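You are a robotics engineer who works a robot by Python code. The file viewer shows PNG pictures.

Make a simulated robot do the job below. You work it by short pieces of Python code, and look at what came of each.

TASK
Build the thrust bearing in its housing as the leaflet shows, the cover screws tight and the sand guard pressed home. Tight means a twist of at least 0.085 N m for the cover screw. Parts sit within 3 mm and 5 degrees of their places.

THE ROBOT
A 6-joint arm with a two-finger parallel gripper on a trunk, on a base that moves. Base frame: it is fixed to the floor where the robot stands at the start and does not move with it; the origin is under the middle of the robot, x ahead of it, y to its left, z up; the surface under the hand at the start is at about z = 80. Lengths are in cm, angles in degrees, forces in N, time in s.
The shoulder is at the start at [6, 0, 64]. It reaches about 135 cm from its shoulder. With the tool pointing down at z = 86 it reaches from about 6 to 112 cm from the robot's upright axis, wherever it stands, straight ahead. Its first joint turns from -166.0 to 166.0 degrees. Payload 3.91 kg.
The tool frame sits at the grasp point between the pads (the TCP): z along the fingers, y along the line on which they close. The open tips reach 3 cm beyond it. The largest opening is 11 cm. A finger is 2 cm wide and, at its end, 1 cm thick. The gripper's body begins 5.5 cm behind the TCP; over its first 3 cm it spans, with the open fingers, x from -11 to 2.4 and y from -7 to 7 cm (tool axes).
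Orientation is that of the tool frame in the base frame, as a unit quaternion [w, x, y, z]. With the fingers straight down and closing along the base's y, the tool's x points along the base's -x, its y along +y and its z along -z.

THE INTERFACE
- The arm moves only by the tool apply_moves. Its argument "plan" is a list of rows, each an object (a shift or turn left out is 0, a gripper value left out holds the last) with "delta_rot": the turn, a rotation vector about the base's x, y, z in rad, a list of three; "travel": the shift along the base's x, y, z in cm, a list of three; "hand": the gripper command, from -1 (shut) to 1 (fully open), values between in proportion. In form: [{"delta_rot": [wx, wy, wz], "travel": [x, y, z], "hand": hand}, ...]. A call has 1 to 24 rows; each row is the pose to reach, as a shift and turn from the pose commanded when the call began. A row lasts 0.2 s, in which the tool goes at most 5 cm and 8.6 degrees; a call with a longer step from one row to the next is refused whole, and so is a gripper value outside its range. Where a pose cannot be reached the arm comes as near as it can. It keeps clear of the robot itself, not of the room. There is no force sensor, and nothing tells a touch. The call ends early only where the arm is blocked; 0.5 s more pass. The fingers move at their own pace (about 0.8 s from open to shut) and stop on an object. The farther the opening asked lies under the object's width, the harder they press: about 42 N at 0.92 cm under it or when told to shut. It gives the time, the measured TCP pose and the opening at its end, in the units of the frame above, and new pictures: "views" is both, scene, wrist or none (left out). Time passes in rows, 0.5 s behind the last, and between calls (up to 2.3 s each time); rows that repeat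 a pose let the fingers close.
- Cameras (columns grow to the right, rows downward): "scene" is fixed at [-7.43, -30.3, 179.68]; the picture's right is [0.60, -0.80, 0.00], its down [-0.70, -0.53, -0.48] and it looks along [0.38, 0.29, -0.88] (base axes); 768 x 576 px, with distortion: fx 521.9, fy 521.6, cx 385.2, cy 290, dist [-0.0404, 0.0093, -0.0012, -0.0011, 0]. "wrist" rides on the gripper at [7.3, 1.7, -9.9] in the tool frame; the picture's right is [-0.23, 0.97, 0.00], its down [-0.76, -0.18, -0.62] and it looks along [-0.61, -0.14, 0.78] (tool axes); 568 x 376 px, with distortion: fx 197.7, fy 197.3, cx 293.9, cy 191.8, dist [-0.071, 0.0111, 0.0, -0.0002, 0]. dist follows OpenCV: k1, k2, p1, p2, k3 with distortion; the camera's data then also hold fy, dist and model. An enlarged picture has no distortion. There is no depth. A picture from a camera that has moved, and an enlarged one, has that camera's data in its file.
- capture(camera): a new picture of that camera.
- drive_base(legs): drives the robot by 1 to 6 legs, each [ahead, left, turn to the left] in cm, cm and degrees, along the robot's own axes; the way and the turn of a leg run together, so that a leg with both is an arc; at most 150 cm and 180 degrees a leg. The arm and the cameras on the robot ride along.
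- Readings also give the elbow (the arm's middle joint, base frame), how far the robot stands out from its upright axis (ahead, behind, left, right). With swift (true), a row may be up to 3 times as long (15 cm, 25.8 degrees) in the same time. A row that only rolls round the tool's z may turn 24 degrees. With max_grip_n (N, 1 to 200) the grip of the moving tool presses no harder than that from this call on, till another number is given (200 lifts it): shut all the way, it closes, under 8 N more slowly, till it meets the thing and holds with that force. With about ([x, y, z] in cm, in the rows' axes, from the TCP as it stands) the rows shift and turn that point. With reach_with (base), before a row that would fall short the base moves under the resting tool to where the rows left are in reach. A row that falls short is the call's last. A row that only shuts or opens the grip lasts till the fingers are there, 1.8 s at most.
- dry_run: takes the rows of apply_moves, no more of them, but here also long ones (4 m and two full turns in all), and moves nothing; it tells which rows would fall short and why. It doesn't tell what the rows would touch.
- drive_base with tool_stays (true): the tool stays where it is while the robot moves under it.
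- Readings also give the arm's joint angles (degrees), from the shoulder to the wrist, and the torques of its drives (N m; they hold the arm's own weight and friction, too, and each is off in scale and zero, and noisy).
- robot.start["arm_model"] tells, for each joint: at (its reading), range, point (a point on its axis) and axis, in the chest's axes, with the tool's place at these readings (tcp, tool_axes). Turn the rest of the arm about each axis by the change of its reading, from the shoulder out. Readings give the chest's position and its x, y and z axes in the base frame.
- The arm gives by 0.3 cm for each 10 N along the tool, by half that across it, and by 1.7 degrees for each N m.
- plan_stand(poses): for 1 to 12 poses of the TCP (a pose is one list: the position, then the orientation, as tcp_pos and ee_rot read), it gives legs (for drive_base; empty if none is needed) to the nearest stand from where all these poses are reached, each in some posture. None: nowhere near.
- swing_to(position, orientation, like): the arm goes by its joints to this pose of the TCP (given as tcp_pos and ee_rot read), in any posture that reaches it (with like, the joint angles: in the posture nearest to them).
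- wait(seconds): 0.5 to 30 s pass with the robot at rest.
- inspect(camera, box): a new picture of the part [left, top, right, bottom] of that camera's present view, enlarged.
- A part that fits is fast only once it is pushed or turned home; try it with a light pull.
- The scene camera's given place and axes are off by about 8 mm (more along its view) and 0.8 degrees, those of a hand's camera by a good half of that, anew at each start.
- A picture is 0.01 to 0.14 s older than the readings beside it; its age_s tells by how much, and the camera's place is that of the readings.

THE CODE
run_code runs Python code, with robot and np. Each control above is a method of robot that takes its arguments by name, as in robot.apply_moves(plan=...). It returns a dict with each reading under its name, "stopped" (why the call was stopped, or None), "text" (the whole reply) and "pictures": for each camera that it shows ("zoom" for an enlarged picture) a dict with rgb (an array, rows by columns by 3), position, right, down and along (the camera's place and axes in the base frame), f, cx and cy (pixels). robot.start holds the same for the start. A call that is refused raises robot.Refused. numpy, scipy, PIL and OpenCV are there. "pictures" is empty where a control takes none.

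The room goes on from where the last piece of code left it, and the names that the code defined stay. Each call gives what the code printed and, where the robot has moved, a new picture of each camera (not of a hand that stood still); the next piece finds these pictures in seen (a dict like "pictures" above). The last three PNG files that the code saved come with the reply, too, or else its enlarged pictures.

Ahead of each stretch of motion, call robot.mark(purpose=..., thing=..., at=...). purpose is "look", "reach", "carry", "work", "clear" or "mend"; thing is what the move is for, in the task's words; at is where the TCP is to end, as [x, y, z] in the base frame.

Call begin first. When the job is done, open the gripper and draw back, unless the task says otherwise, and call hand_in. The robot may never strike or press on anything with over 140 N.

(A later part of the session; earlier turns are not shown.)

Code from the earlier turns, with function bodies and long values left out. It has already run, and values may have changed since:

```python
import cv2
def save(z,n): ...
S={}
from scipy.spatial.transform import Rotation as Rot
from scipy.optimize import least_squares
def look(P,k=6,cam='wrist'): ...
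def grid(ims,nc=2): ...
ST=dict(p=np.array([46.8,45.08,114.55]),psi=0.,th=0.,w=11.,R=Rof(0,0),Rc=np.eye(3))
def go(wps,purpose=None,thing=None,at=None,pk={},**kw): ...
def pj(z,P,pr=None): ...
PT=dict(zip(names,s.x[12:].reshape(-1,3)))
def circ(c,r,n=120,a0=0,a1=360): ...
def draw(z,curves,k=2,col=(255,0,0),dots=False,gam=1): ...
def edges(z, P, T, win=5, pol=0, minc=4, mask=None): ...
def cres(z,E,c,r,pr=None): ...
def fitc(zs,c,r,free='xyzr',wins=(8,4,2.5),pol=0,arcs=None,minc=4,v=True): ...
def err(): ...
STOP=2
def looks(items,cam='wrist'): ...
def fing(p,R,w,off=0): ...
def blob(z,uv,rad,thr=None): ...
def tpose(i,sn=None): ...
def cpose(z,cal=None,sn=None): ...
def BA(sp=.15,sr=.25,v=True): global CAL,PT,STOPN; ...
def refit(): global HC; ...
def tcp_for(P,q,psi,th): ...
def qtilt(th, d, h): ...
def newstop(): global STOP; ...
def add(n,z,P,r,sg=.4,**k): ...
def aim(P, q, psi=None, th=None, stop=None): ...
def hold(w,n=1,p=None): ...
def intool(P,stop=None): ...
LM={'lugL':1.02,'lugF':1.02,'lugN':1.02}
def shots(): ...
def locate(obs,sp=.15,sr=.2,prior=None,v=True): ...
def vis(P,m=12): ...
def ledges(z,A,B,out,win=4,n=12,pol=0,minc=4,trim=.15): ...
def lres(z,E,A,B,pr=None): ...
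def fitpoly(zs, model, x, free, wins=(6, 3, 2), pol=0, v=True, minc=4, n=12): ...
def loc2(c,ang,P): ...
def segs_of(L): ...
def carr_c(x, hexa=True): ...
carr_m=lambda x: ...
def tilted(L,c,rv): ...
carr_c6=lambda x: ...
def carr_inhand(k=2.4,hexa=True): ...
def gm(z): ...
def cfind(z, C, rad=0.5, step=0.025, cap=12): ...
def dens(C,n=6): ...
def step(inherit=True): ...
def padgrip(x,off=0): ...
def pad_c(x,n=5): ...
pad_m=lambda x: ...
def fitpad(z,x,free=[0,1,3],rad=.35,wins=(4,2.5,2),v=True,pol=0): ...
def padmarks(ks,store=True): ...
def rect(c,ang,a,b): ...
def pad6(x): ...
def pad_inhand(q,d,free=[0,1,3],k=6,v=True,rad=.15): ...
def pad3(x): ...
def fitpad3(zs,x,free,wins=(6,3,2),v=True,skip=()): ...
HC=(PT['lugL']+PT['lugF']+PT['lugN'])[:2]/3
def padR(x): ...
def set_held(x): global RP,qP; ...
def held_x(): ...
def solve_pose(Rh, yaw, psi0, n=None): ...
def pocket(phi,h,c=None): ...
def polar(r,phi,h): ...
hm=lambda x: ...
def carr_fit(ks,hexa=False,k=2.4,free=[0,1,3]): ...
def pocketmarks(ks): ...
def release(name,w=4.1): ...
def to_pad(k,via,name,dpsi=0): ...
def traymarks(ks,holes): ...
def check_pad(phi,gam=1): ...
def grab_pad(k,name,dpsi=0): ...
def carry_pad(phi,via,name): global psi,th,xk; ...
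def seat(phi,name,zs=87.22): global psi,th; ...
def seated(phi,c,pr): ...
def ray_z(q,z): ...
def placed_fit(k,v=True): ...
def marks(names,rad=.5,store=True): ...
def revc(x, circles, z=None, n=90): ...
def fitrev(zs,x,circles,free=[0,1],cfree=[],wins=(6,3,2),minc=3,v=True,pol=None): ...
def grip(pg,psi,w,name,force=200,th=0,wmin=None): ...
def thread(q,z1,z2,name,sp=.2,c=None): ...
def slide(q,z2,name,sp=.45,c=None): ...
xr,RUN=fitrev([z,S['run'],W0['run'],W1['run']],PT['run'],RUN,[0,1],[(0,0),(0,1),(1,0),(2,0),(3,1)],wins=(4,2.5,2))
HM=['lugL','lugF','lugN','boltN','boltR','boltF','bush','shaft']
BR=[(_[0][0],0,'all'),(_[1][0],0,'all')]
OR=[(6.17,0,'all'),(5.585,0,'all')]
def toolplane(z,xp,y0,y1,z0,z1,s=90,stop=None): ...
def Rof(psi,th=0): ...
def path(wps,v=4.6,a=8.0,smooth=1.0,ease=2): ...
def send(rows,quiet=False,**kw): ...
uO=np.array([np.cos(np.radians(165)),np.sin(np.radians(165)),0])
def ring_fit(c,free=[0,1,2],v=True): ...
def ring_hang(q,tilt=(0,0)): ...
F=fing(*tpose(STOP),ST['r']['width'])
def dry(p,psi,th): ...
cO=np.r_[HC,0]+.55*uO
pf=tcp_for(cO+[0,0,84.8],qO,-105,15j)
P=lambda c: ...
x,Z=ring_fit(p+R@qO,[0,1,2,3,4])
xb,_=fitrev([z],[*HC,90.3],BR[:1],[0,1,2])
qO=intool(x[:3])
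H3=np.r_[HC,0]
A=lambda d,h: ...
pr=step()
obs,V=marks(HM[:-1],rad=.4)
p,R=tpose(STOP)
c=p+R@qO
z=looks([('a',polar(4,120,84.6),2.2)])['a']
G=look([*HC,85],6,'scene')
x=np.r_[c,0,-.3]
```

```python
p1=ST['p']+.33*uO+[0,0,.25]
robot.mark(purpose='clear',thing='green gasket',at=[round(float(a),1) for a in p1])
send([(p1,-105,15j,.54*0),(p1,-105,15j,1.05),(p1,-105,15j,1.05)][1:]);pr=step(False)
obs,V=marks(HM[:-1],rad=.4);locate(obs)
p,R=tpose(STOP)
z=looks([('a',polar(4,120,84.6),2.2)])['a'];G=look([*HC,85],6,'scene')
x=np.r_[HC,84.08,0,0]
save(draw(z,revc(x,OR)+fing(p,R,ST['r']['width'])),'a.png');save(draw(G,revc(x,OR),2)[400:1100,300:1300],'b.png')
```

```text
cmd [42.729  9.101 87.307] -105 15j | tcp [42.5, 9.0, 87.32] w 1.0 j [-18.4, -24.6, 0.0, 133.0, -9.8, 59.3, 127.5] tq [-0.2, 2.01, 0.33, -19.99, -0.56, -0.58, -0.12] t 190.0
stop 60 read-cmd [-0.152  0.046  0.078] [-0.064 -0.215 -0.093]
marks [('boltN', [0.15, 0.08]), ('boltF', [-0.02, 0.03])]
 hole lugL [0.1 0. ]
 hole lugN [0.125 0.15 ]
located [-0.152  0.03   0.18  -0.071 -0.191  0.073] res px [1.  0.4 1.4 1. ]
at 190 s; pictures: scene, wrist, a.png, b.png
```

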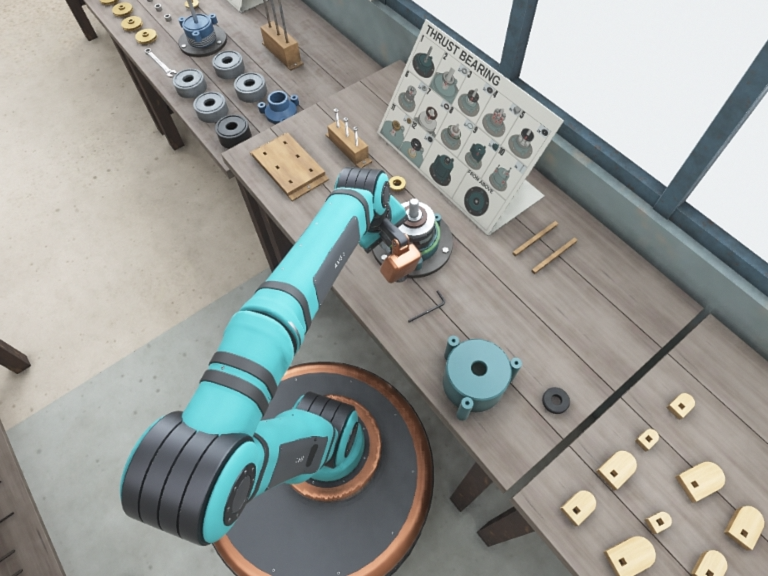

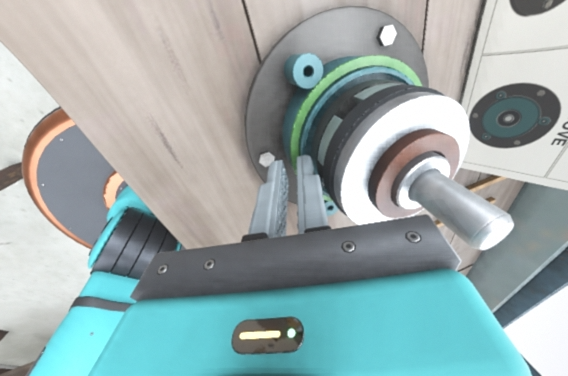

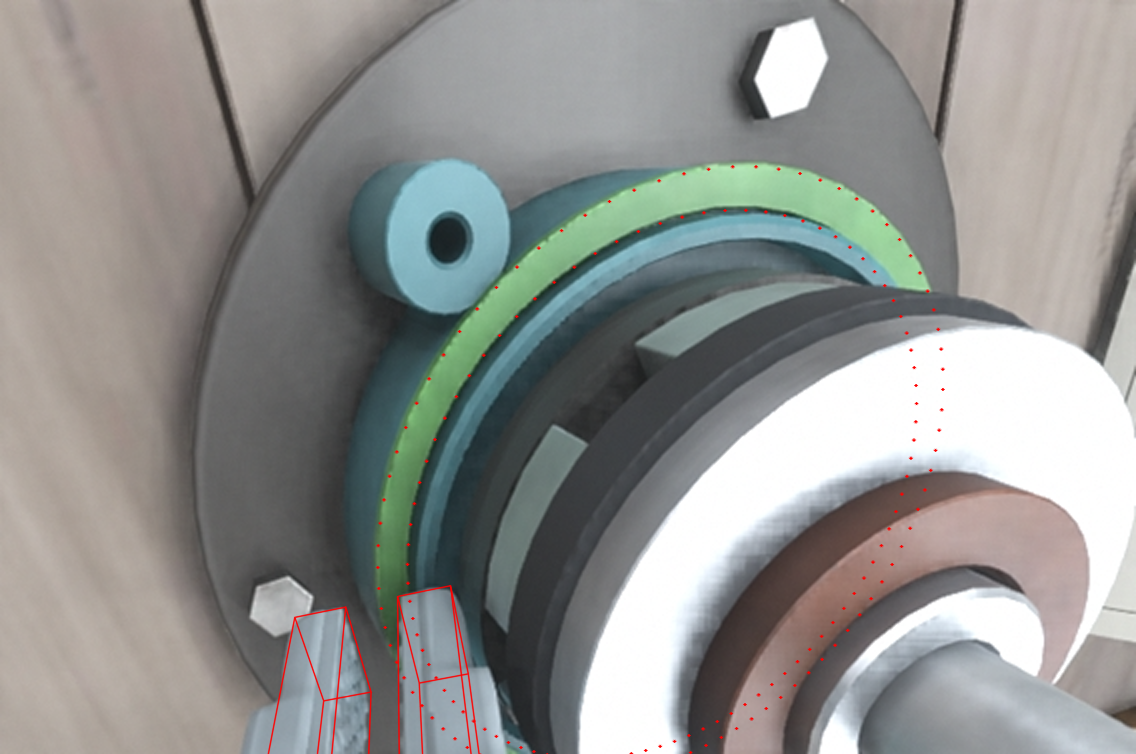

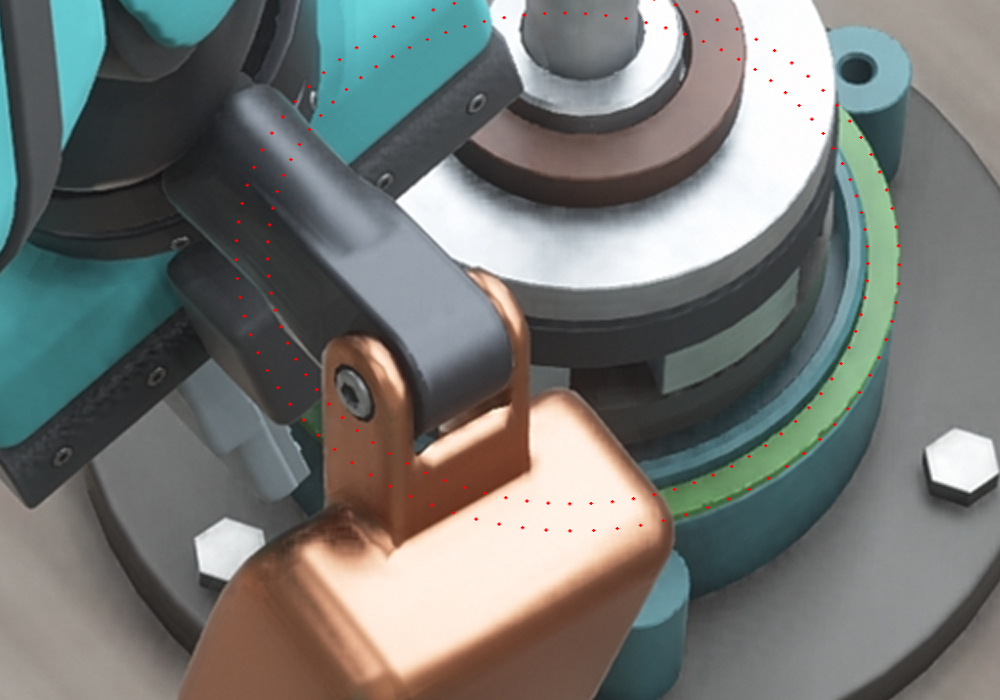

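```python
cv0=(PT['cl1']+PT['cl2']+PT['cl3'])/3;aC=np.degrees(np.arctan2(*(PT['cl2']-cv0)[1::-1]));print(cv0,aC,[np.linalg.norm(PT[n]-cv0) for n in ['cl1','cl2','cl3']])
ph=tcp_for(cv0+[0,0,1.5],[7.2,0,3],aC,0);p0=ST['p'].copy()
robot.mark(purpose='clear',thing='green gasket',at=[round(float(a),1) for a in p0+2*uO+[0,0,4]])
go([(p0+1.2*uO+[0,0,2.2],-105,15j,1.05,.4),(p0+4*uO+[0,-2,7],-100,12j,1.6),([36,-14,96],-65,3j,3.6),(ph+[0,0,2],aC,0,3.8),(ph,aC,0,3.8,.4)],'reach','cover',at=ph-[0,0,7.5],pk=dict(smooth=.6),max_grip_n=200);step(False)
LM.update(cl1=1.04,cl2=1.04,cl3=1.04)
COV=[(5.78,0,'all'),(1.57,0,'all')]
z=looks([('c',cv0,1.5)])['c']
L=revc(np.r_[cv0,0,0],COV)+[circ(PT[n],1.04,40) for n in ['cl1','cl2','cl3']]
save(draw(z,L+fing(*tpose(STOP),3.8)),'a.png')
G=look([*HC,86],6,'scene');save(draw(G,revc(np.r_[HC,84.08,0,0],OR),1.5),'b.png')
```

```text
[ 29.577 -22.015  87.714] -44.955465998971725 [np.float64(7.127576968995921), np.float64(7.1264684406667635), np.float64(7.128615232785435)]
cmd [ 34.672 -27.102  92.214] -44.96 0.0 | tcp [34.4, -27.28, 91.98] w 3.76 j [43.9, -19.0, 0.0, 123.4, 0.1, 75.5, 0.9] tq [-0.16, -5.87, 0.3, -20.35, -0.07, -0.09, 0.01] t 193.5
stop 61 read-cmd [-0.257 -0.137 -0.139] [ 0.153 -0.028  0.072]
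at 194 s; pictures: scene, wrist, a.png, b.png
```

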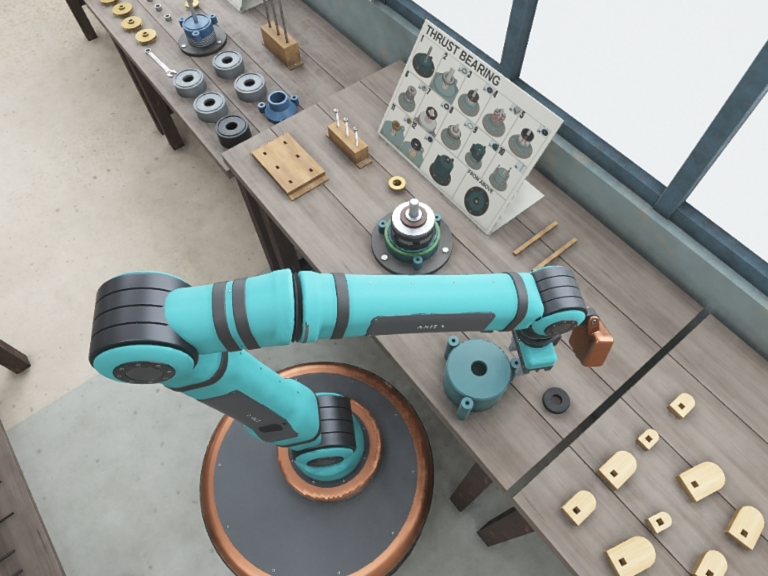

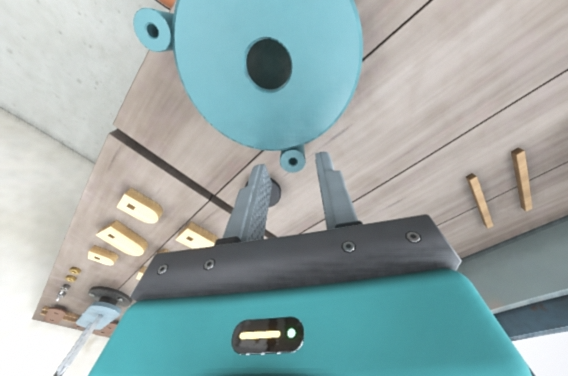

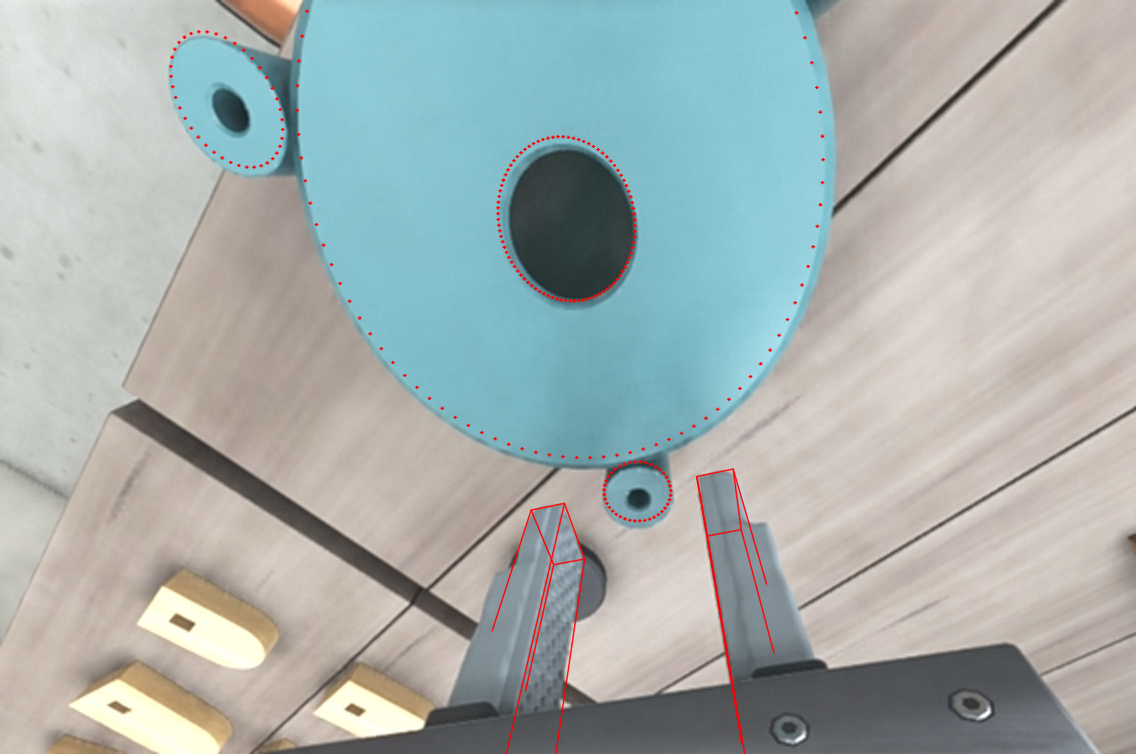

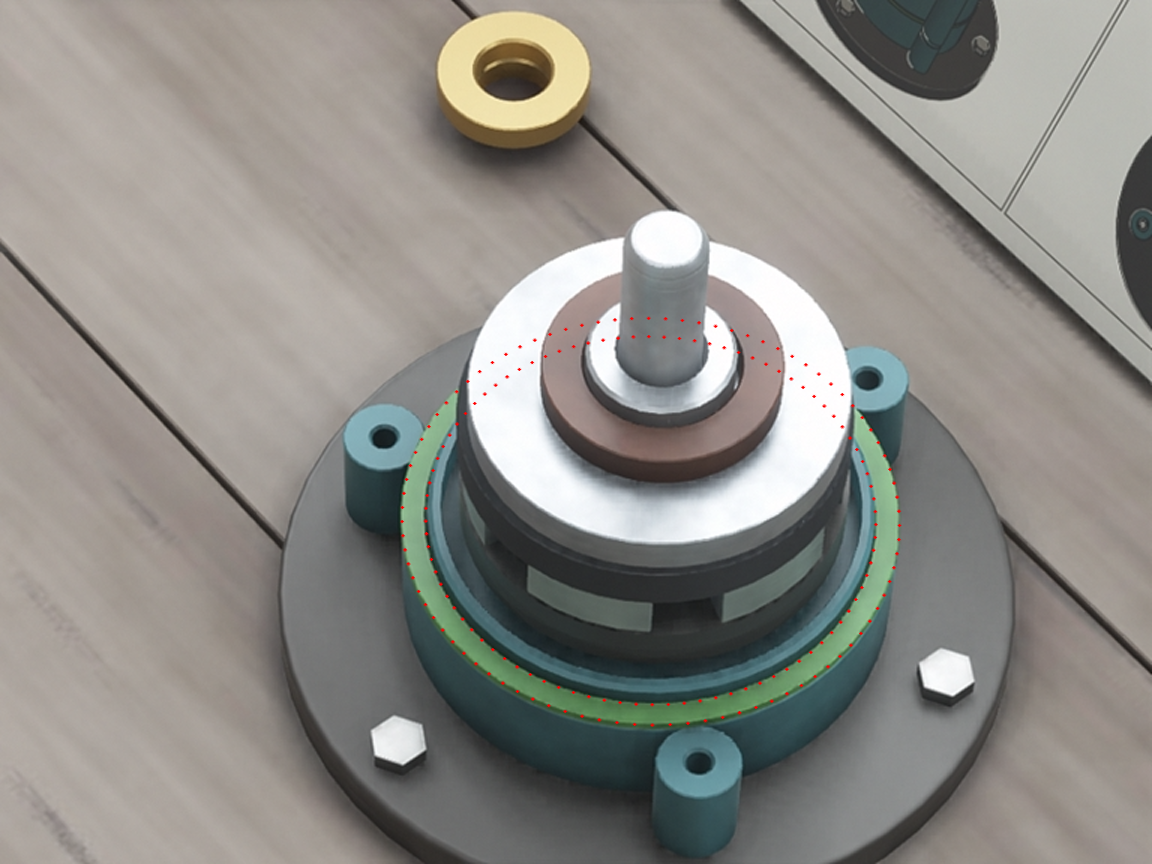

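```python
import inspect as _ins
w=robot.capture(camera='wrist')['pictures']['wrist']; s=robot.capture(camera='scene')['pictures']['scene']
from PIL import Image
Image.fromarray(w['rgb']).resize((1136,752)).save('a.png'); Image.fromarray(s['rgb']).resize((1536,1152)).save('b.png')
```

```text
at 194 s; pictures: a.png, b.png
```

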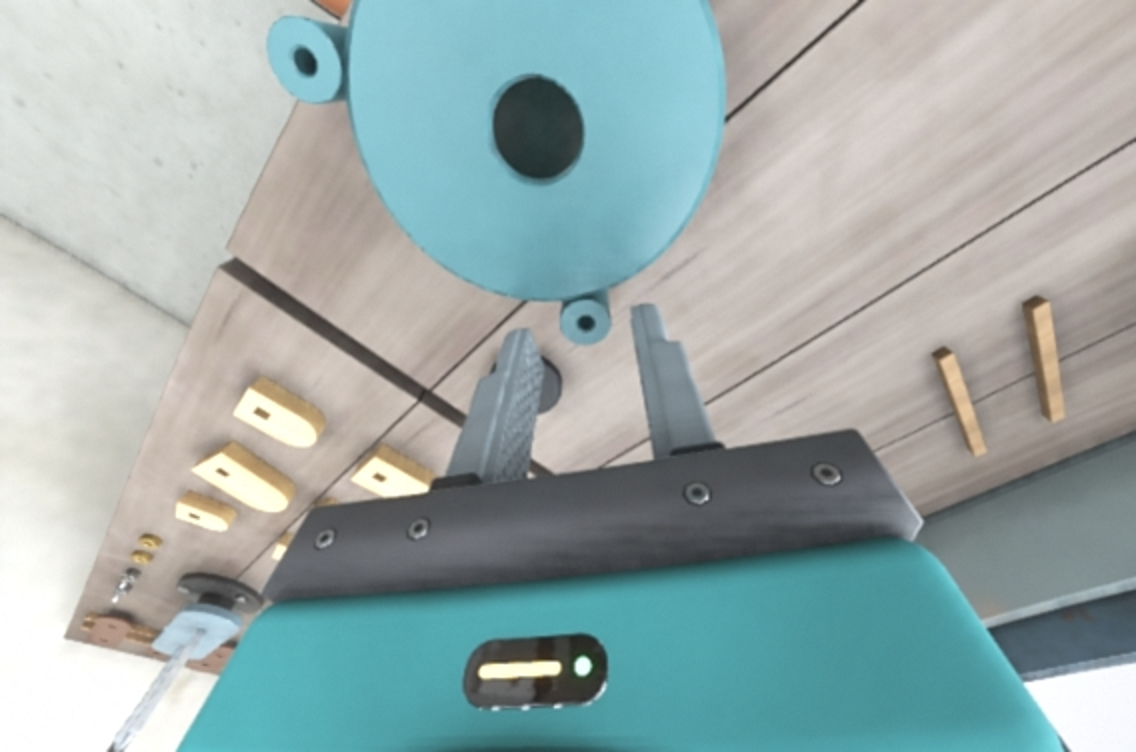

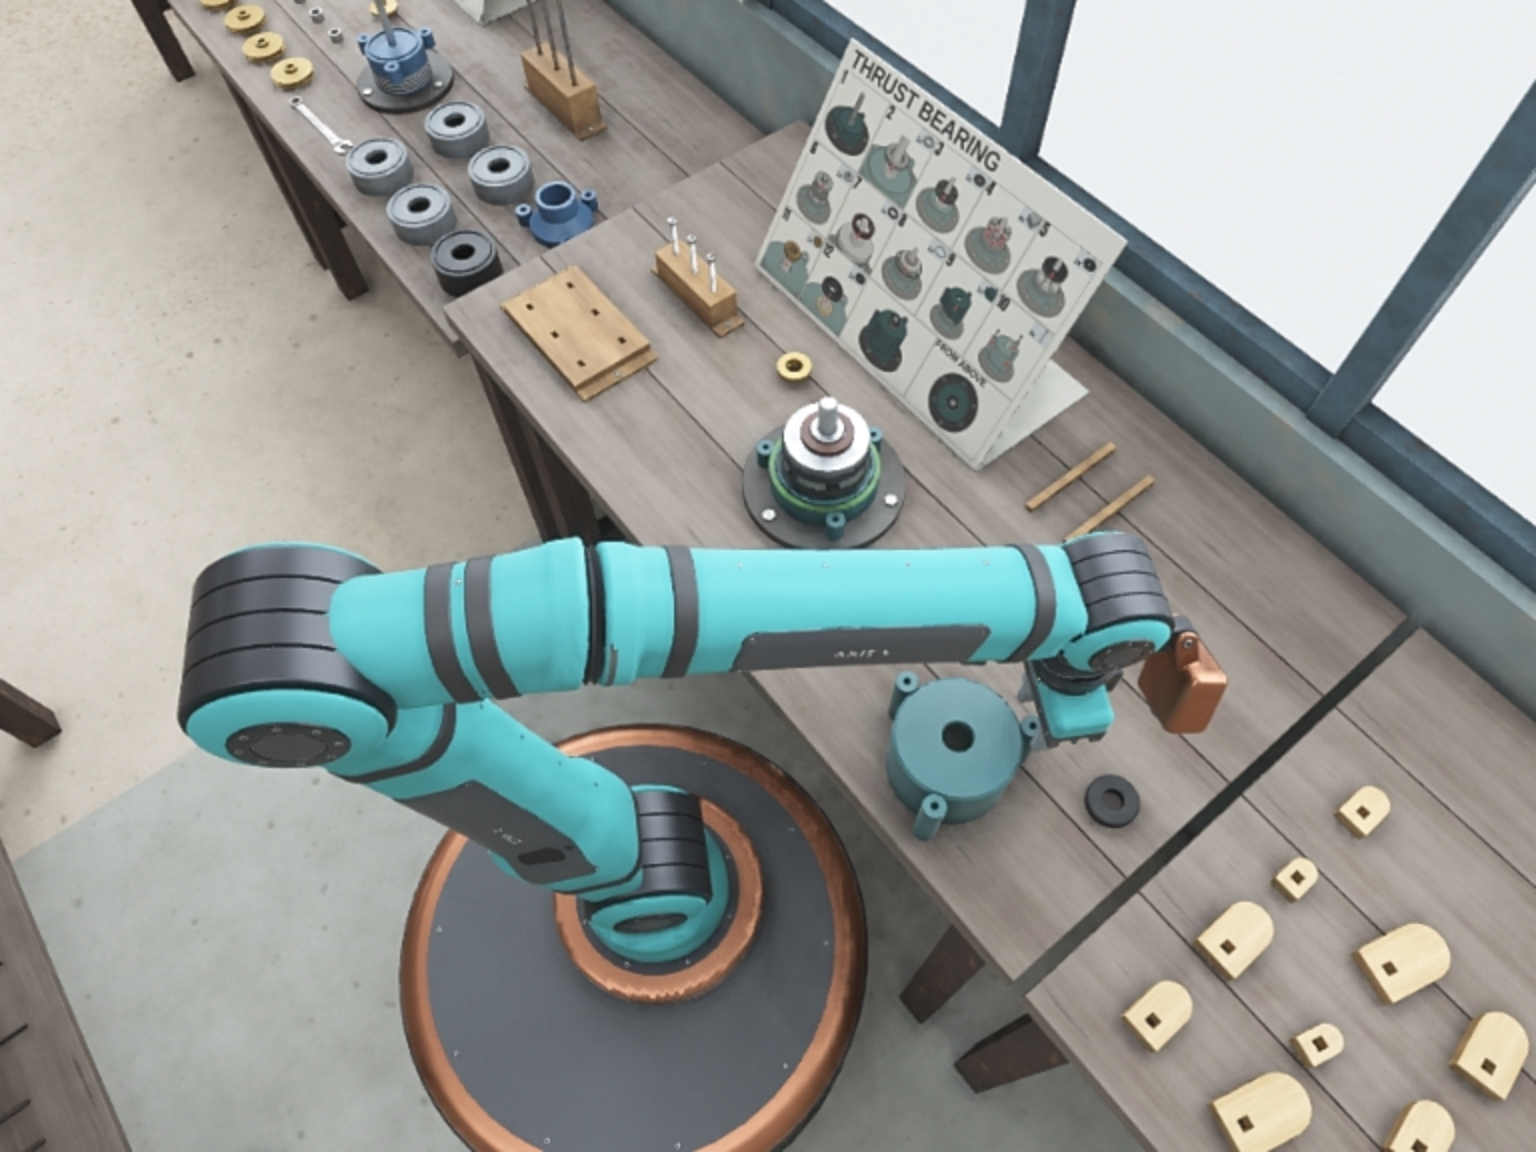

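```python
obs,V=marks(['cl2','cl3'],store=False)
zc=looks([('c',cv0[:3],3)])['c']
x=fitc([zc],cv0[:3],1.57,'xyr',wins=(10,5,3))
obs.append((cv0[:3],zc,pj(zc,x[:3]),1.0))
locate(obs)
zw=looks([('w',cv0[:3]+[1,-1,0],1.5)])['w']
C=[circ(cv0[:3],5.78),circ(cv0[:3],1.57)]+[circ(PT[k],1.04) for k in('cl1','cl2','cl3')]+fing(*tpose(STOP),3.8)
save(draw(zw,C,2),'a.png')
print(intool(PT['cl2']),intool(cv0[:3]))
```

```text
marks []
[ 29.738 -22.009  87.714   1.47 ] n [112] med 0.43
located [-0.155 -0.003  0.007  0.001  0.019  0.021] res px [0.1]
[-0.035  0.112  4.506] [7.091 0.115 4.508]
at 194 s; pictures: a.png
```

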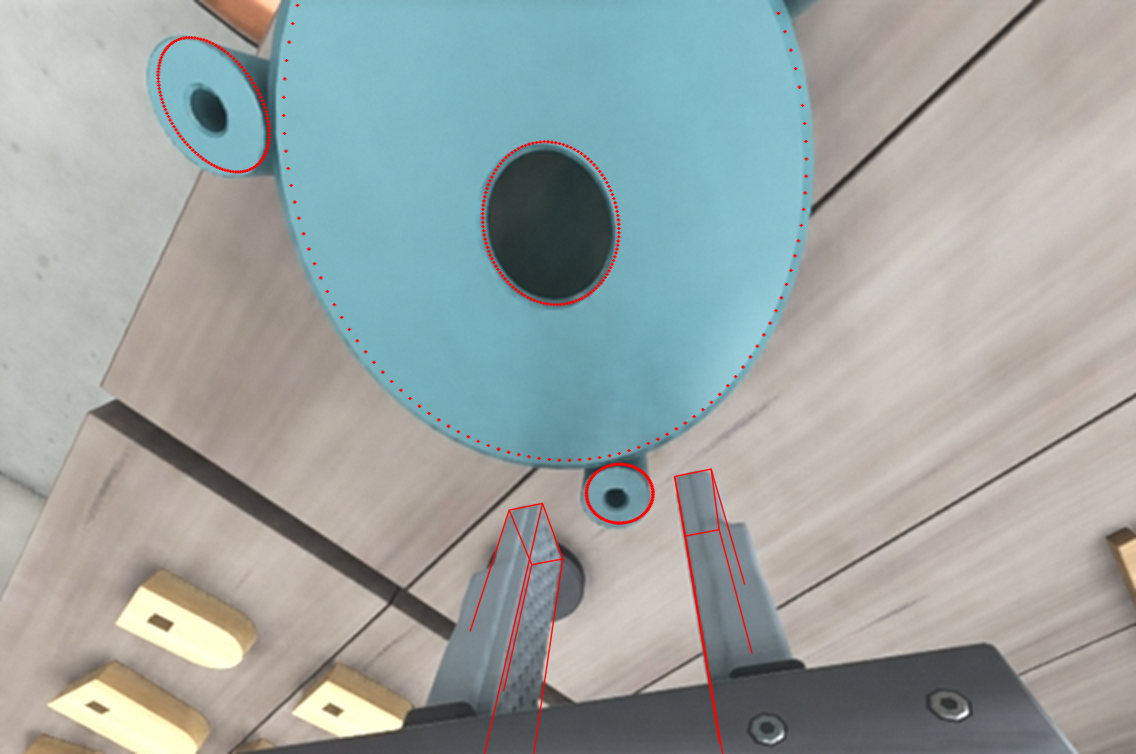

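```python
Z=looks([('cl2',PT['cl2'],6),('cl3',PT['cl3']+[1,0,0],4),('c',cv0[:3],4)])
for n in('cl2','cl3'):
    z=Z[n];d,sc=cfind(z,[circ(PT[n],.31,41,0,359.9)],.5);print(n,d,sc)
    print(fitc([z],PT[n]+d,.31,'xyr',wins=(4,3,2)),fitc([z],PT[n]+d,1.1,'xyr',wins=(8,4,2.5)))
save(grid([draw(Z[n],[circ(P,r)],1) for n,P,r in(('cl2',PT['cl2'],1.04),('cl3',PT['cl3'],1.04),('c',cv0[:3],1.57))]+[cv2.resize(S['cover']['rgb'],Z['c']['rgb'].shape[1::-1])],2),'a.png')
```

```text
cl2 [-0.05 -0.1   0.  ] 6.5966243162853
[ 34.606 -27.223  87.714   0.347] n [120] med 0.13
[ 34.617 -27.242  87.714   1.104] n [108] med 0.19
[ 34.606 -27.223  87.714   0.347] [ 34.617 -27.242  87.714   1.104]
cl3 [-0.125 -0.1    0.   ] 7.732886486984109
[ 22.593 -23.982  87.714   0.347] n [120] med 0.09
[ 22.571 -23.994  87.714   1.104] n [117] med 0.2
[ 22.593 -23.982  87.714   0.347] [ 22.571 -23.994  87.714   1.104]
at 194 s; pictures: a.png
```

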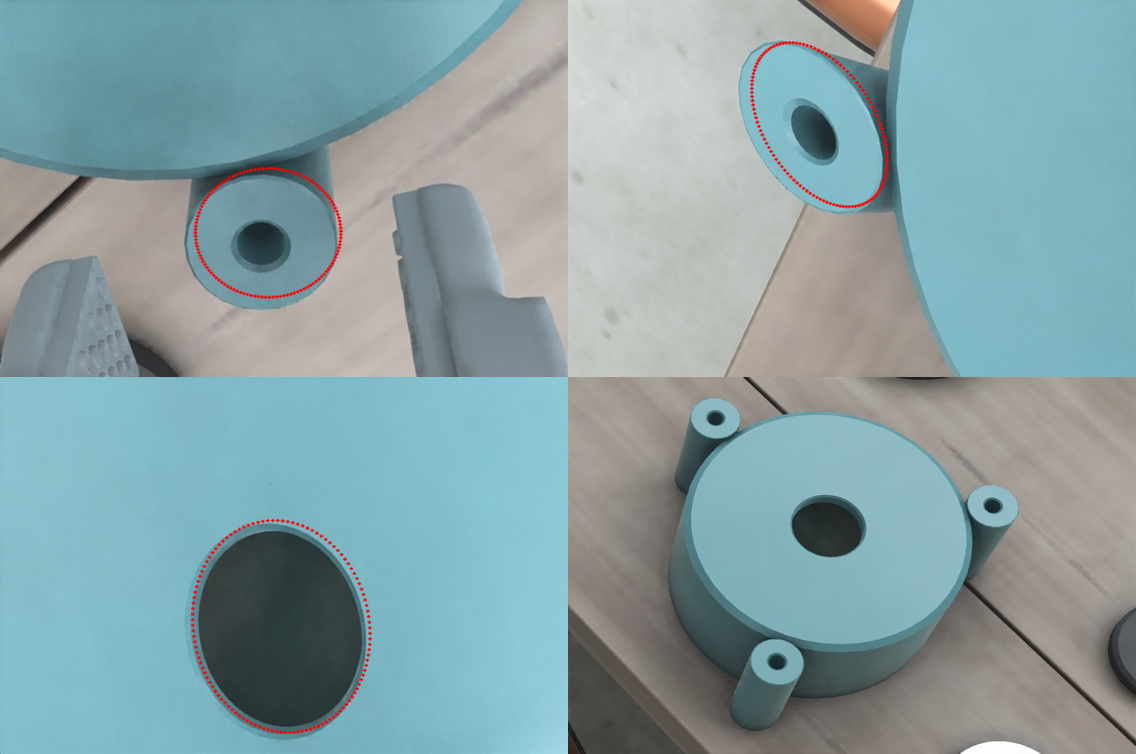

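```python
def covpts(x,R=7.13):
    # x: xyz, yaw(deg of cl2), tiltx, tilty
    Rt=Rot.from_rotvec(np.radians([x[4],x[5],0])).as_matrix()
    return [x[:3]+Rt@polar(R,x[3]+a,0) for a in (120,0,-120)]
print(polar(1,30,2))
def fitcov(zs,x,free=(0,1,2,3),wins=(6,3,2),extra=True,v=True,rr=None):
    x=np.array(x,float);rr=np.array([.345,1.095,5.78,1.6]) if rr is None else np.array(rr,float);free=list(free)
    def cs(x,rr):
        L=[]
        for a in (120,0,-120):
            c=polar(7.13,x[3]+a,0);L+=[(c,rr[0],1),(c,rr[1],.5)]
        return L+[(np.zeros(3),rr[2],.7),(np.zeros(3),rr[3],.3)]
    for w in wins:
        Rt=Rot.from_rotvec(np.radians([x[4],x[5],0])).as_matrix();E=[]
        for z in zs:
            for k,(c,r,wt) in enumerate(cs(x,rr)):
                P0=circ(c,r,120 if r>3 else 60);Tn=(P0-c)/r@Rt.T;P=x[:3]+P0@Rt.T
                uv=pj(z,P);H,W=z['rgb'].shape[:2];Q=(P-cpose(z)[0])@cpose(z)[1]
                ok=(uv[:,0]>8)&(uv[:,0]<W-8)&(uv[:,1]>8)&(uv[:,1]<H-8)&(Q[:,2]>0)
                if ok.sum()<6: continue
                e=edges(z,P[ok],Tn[ok],w,0,2.5)
                if len(e): E.append((z,k,e,cpose(z)))
        def f(y):
            xx=x.copy();xx[free]=y[:len(free)];r2=y[len(free):] if extra else rr
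            Rt=Rot.from_rotvec(np.radians([xx[4],xx[5],0])).as_matrix();C=cs(xx,r2);r=[]
            for z,k,e,(p,R) in E: r.append(C[k][2]*cres(z,e,C[k][0],C[k][1],(Rt.T@(p-xx[:3]),Rt.T@R)))
            return np.concatenate(r+([(r2-rr)*5] if extra else []))
        s=least_squares(f,np.r_[x[free],rr if extra else []],loss='cauchy',f_scale=max(.3,w/8));x[free]=s.x[:len(free)]
        if extra: rr=s.x[len(free):]
    if v: print(x,rr,'n',[(e[1],len(e[2])) for e in E],'med',round(float(np.median(abs(s.fun))),2))
    return x,rr
def covcur(x,rr):
    Rt=Rot.from_rotvec(np.radians([x[4],x[5],0])).as_matrix();L=[circ([0,0,0],rr[2]),circ([0,0,0],rr[3],60)]
    for a in (120,0,-120): L+=[circ(polar(7.13,x[3]+a,0),rr[0],31),circ(polar(7.13,x[3]+a,0),rr[1],60)]
    return [x[:3]+P@Rt.T for P in L]
Z.update(looks([('r',cv0[:3]+polar(5.5,30,0),3),('l',cv0[:3]+polar(5.5,-110,0),3)]))
xc,rr=fitcov(list(Z.values()),[29.58,-22.13,87.82,-45,0,0],wins=(10,6,3,2))
save(grid([draw(z,covcur(xc,rr),1) for z in Z.values()]+[draw(zw,covcur(xc,rr),1)],2),'a.png')
print(intool(xc[:3]),intool(covpts(xc)[1]))
```

```text
[50.341  7.772  2.   ]
[    29.555    -22.059     87.94  552920.837      0.         0.   ] [0.345 1.095 5.795 1.536] n [(6, 17), (6, 17), (7, 45)] med 0.15
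[7.076 0.068 4.282] [-29.905  40.877   4.264]
at 194 s; pictures: a.png
```

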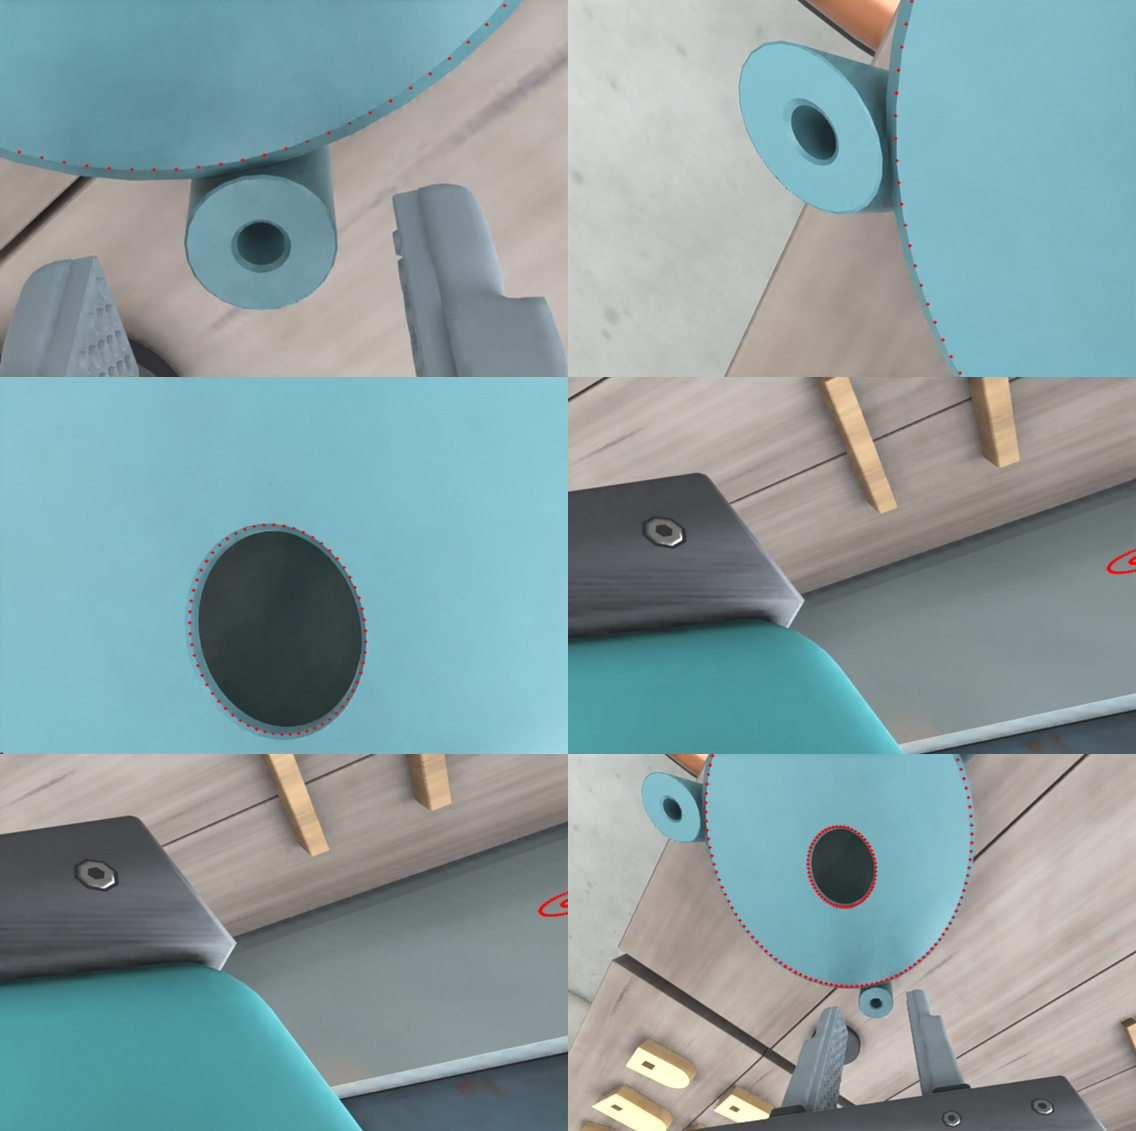

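```python
def pv(r,a,h=0): return np.array([r*np.cos(np.radians(a)),r*np.sin(np.radians(a)),h])
for f in (covpts,fitcov,covcur):
    exec(_ins.getsource(f).replace('polar(','pv('),globals())
Z.update(looks([('r',cv0[:3]+pv(5.5,30),3),('l',cv0[:3]+pv(5.5,-110),3)]))
xc,rr=fitcov(list(Z.values()),[29.56,-22.12,87.85,-45,0,0],wins=(8,5,3,2))
save(grid([draw(z,covcur(xc,rr),1) for z in Z.values()]+[draw(zw,covcur(xc,rr),1)],2),'a.png')
print(intool(xc[:3]),intool(covpts(xc)[1]))
```

```text
[ 29.537 -22.122  87.826 -45.083   0.      0.   ] [0.344 1.094 5.811 1.598] n [(2, 60), (3, 57), (6, 23), (4, 60), (5, 56), (6, 17), (7, 58), (6, 24), (7, 34), (2, 52), (3, 38), (5, 16), (6, 43), (7, 42)] med 0.19
[7.044 0.011 4.396] [-0.086 -0.007  4.395]
at 194 s; pictures: a.png
```

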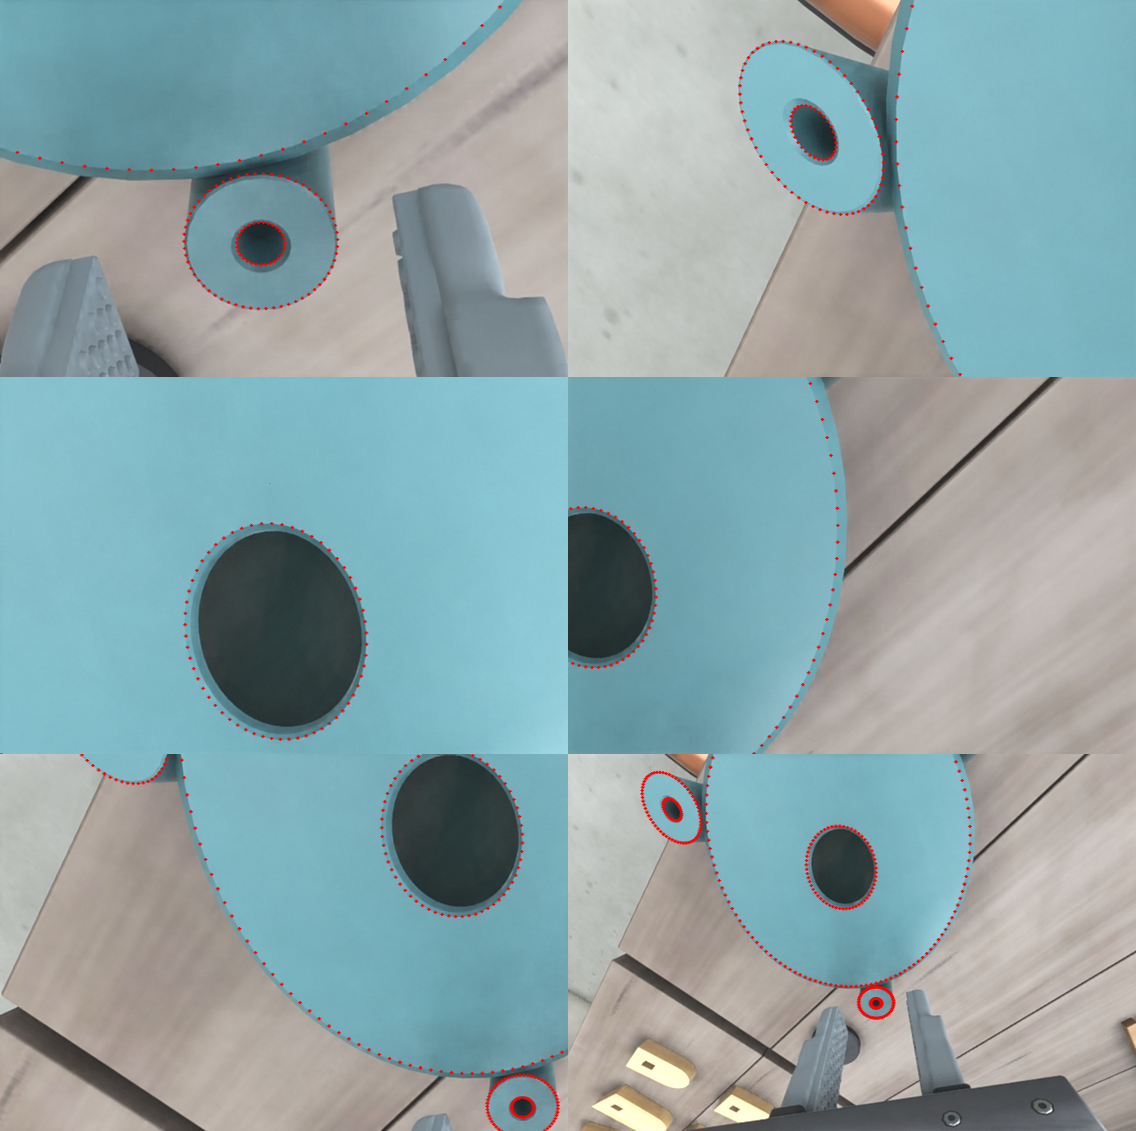

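```python
pg=ST['p']+pv(0.17,-45,-7.4)
wc=grip(pg,-45.05,3.8,'cover')
print(wc); tq0=np.array(ST['r']['joint torques'])
```

```text
cmd [ 34.792 -27.223  84.814] -45.05 0 | tcp [34.81, -27.48, 84.76] w 2.16 j [43.8, -16.7, 0.0, 129.7, 0.1, 67.1, 1.2] tq [-0.25, -7.5, 0.19, -18.84, -0.34, 0.01, -0.12] t 195.7
stop 62 read-cmd [-0.237 -0.156 -0.107] [ 0.259  0.204 -0.098]
2.16
at 196 s; pictures: scene, wrist
```

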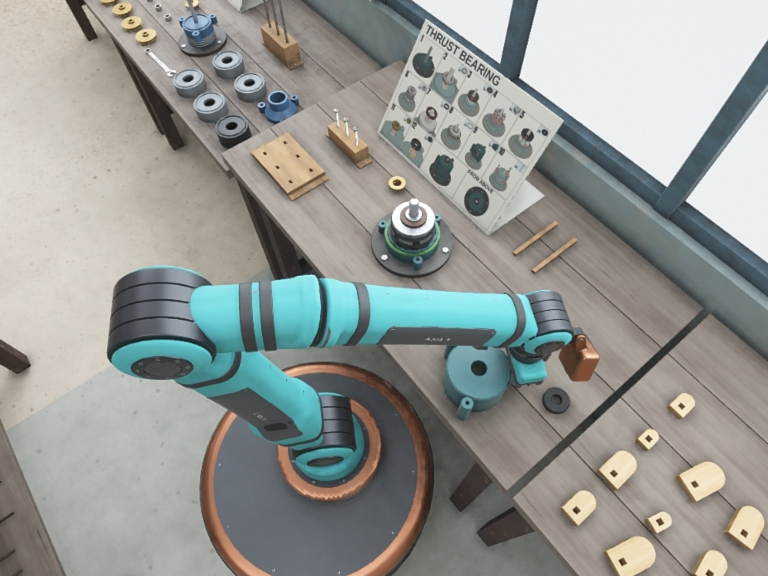

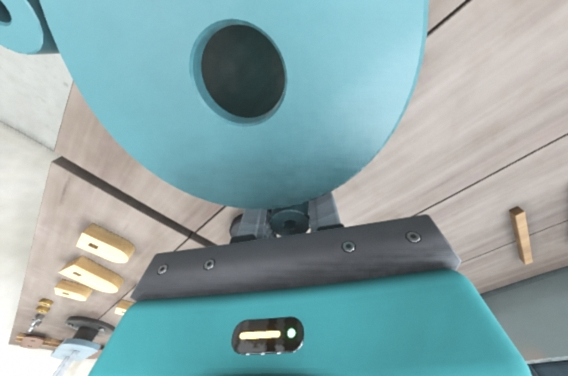

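```python
def covviews(x):
    L=covpts(x);return looks([('cl2',L[1],6),('cl3',L[2],4),('c',x[:3],3),('r',x[:3]+pv(5.7,x[3]+80),3),('l',x[:3]+pv(5.7,x[3]-70),3),('m',x[:3]+pv(5,x[3]),3)])
Z=covviews(xc)
xg,rr2=fitcov(list(Z.values()),xc,wins=(14,8,4,2),rr=rr,extra=False)
xg2,rr2=fitcov(list(Z.values()),xg,free=range(6),wins=(4,2),rr=rr,extra=False)
save(grid([draw(z,covcur(xg,rr),1) for z in Z.values()],2),'a.png')
print(intool(xg[:3]),intool(covpts(xg)[1]))
```

```text
[ 29.398 -22.046  87.756 -44.627   0.      0.   ] [0.344 1.094 5.811 1.598] n [(2, 45), (3, 22), (6, 4), (4, 3), (5, 10), (6, 8), (7, 45), (6, 12), (6, 25), (7, 5), (2, 48), (3, 43), (6, 24)] med 0.36
[ 29.407 -22.043  87.758 -44.703  -0.032   0.12 ] [0.344 1.094 5.811 1.598] n [(2, 44), (3, 20), (6, 4), (4, 2), (5, 13), (6, 8), (7, 46), (6, 12), (6, 25), (7, 5), (2, 48), (3, 43), (6, 25)] med 0.33
[ 7.368 -0.047 -2.934] [ 0.238  0.003 -2.935]
at 196 s; pictures: a.png
```

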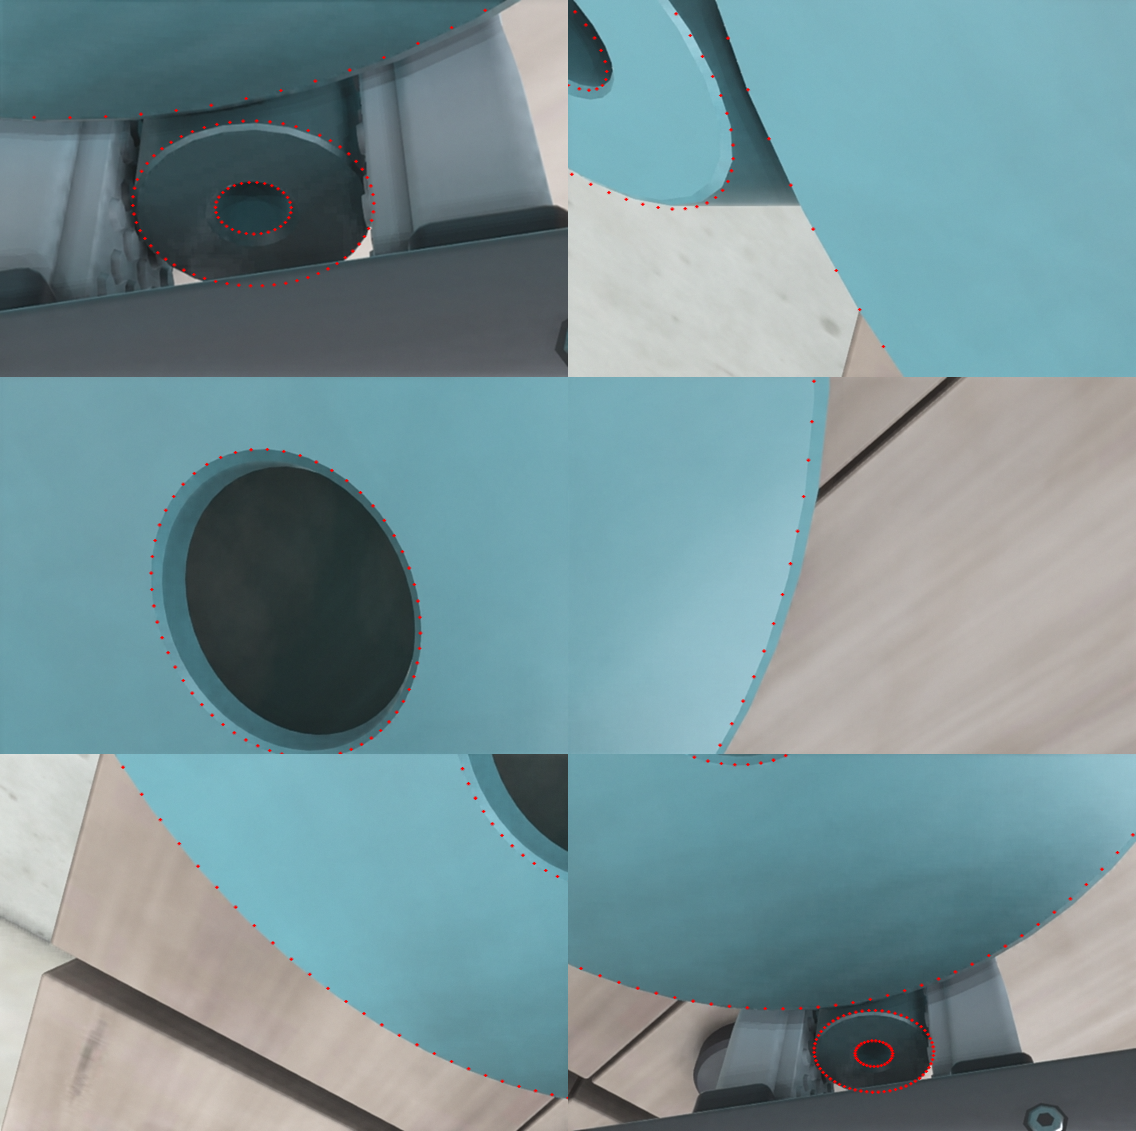

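```python
qg=intool(xg[:3]);Rg=tpose(STOP)[1]
go([(ST['p']+[0,0,3],ST['psi'],0,0,.35)],'carry','cover',at=[56.6,5.4,89.1],pk=dict(smooth=.3,ease=1.5));step()
print(np.array(ST['r']['joint torques'])-tq0, ST['r']['ee_rot'])
x0=xg.copy();x0[2]+=3
Z=covviews(x0)
x1,_=fitcov(list(Z.values()),x0,free=range(6),wins=(20,12,8,4,2),rr=rr,extra=False)
save(grid([draw(z,covcur(x1,rr),1) for z in Z.values()],2),'a.png')
print(intool(x1[:3]),intool(covpts(x1)[1]))
```

```text
cmd [ 34.792 -27.223  87.814] -45.05 0.0 | tcp [34.41, -27.29, 87.68] w 2.14 j [43.9, -17.9, 0.0, 127.3, 0.1, 70.5, 1.2] tq [-0.9, -9.46, 0.39, -24.15, -0.14, 0.4, -0.09] t 198.0
stop 63 read-cmd [-0.258 -0.145 -0.078] [-0.015 -0.063 -0.259]
[-0.65 -1.96  0.2  -5.31  0.2   0.39  0.03] [0.001, 0.385, 0.923, 0.0]
[ 29.073 -22.231  90.451 -41.794  -1.781  -1.445] [0.344 1.094 5.811 1.598] n [(2, 55), (3, 21), (6, 6), (4, 5), (5, 27), (6, 8), (7, 40), (6, 12), (6, 25), (7, 6), (2, 57), (3, 45), (6, 27)] med 0.33
[ 7.467 -0.408 -2.628] [ 0.354 -0.005 -2.911]
at 198 s; pictures: scene, wrist, a.png
```

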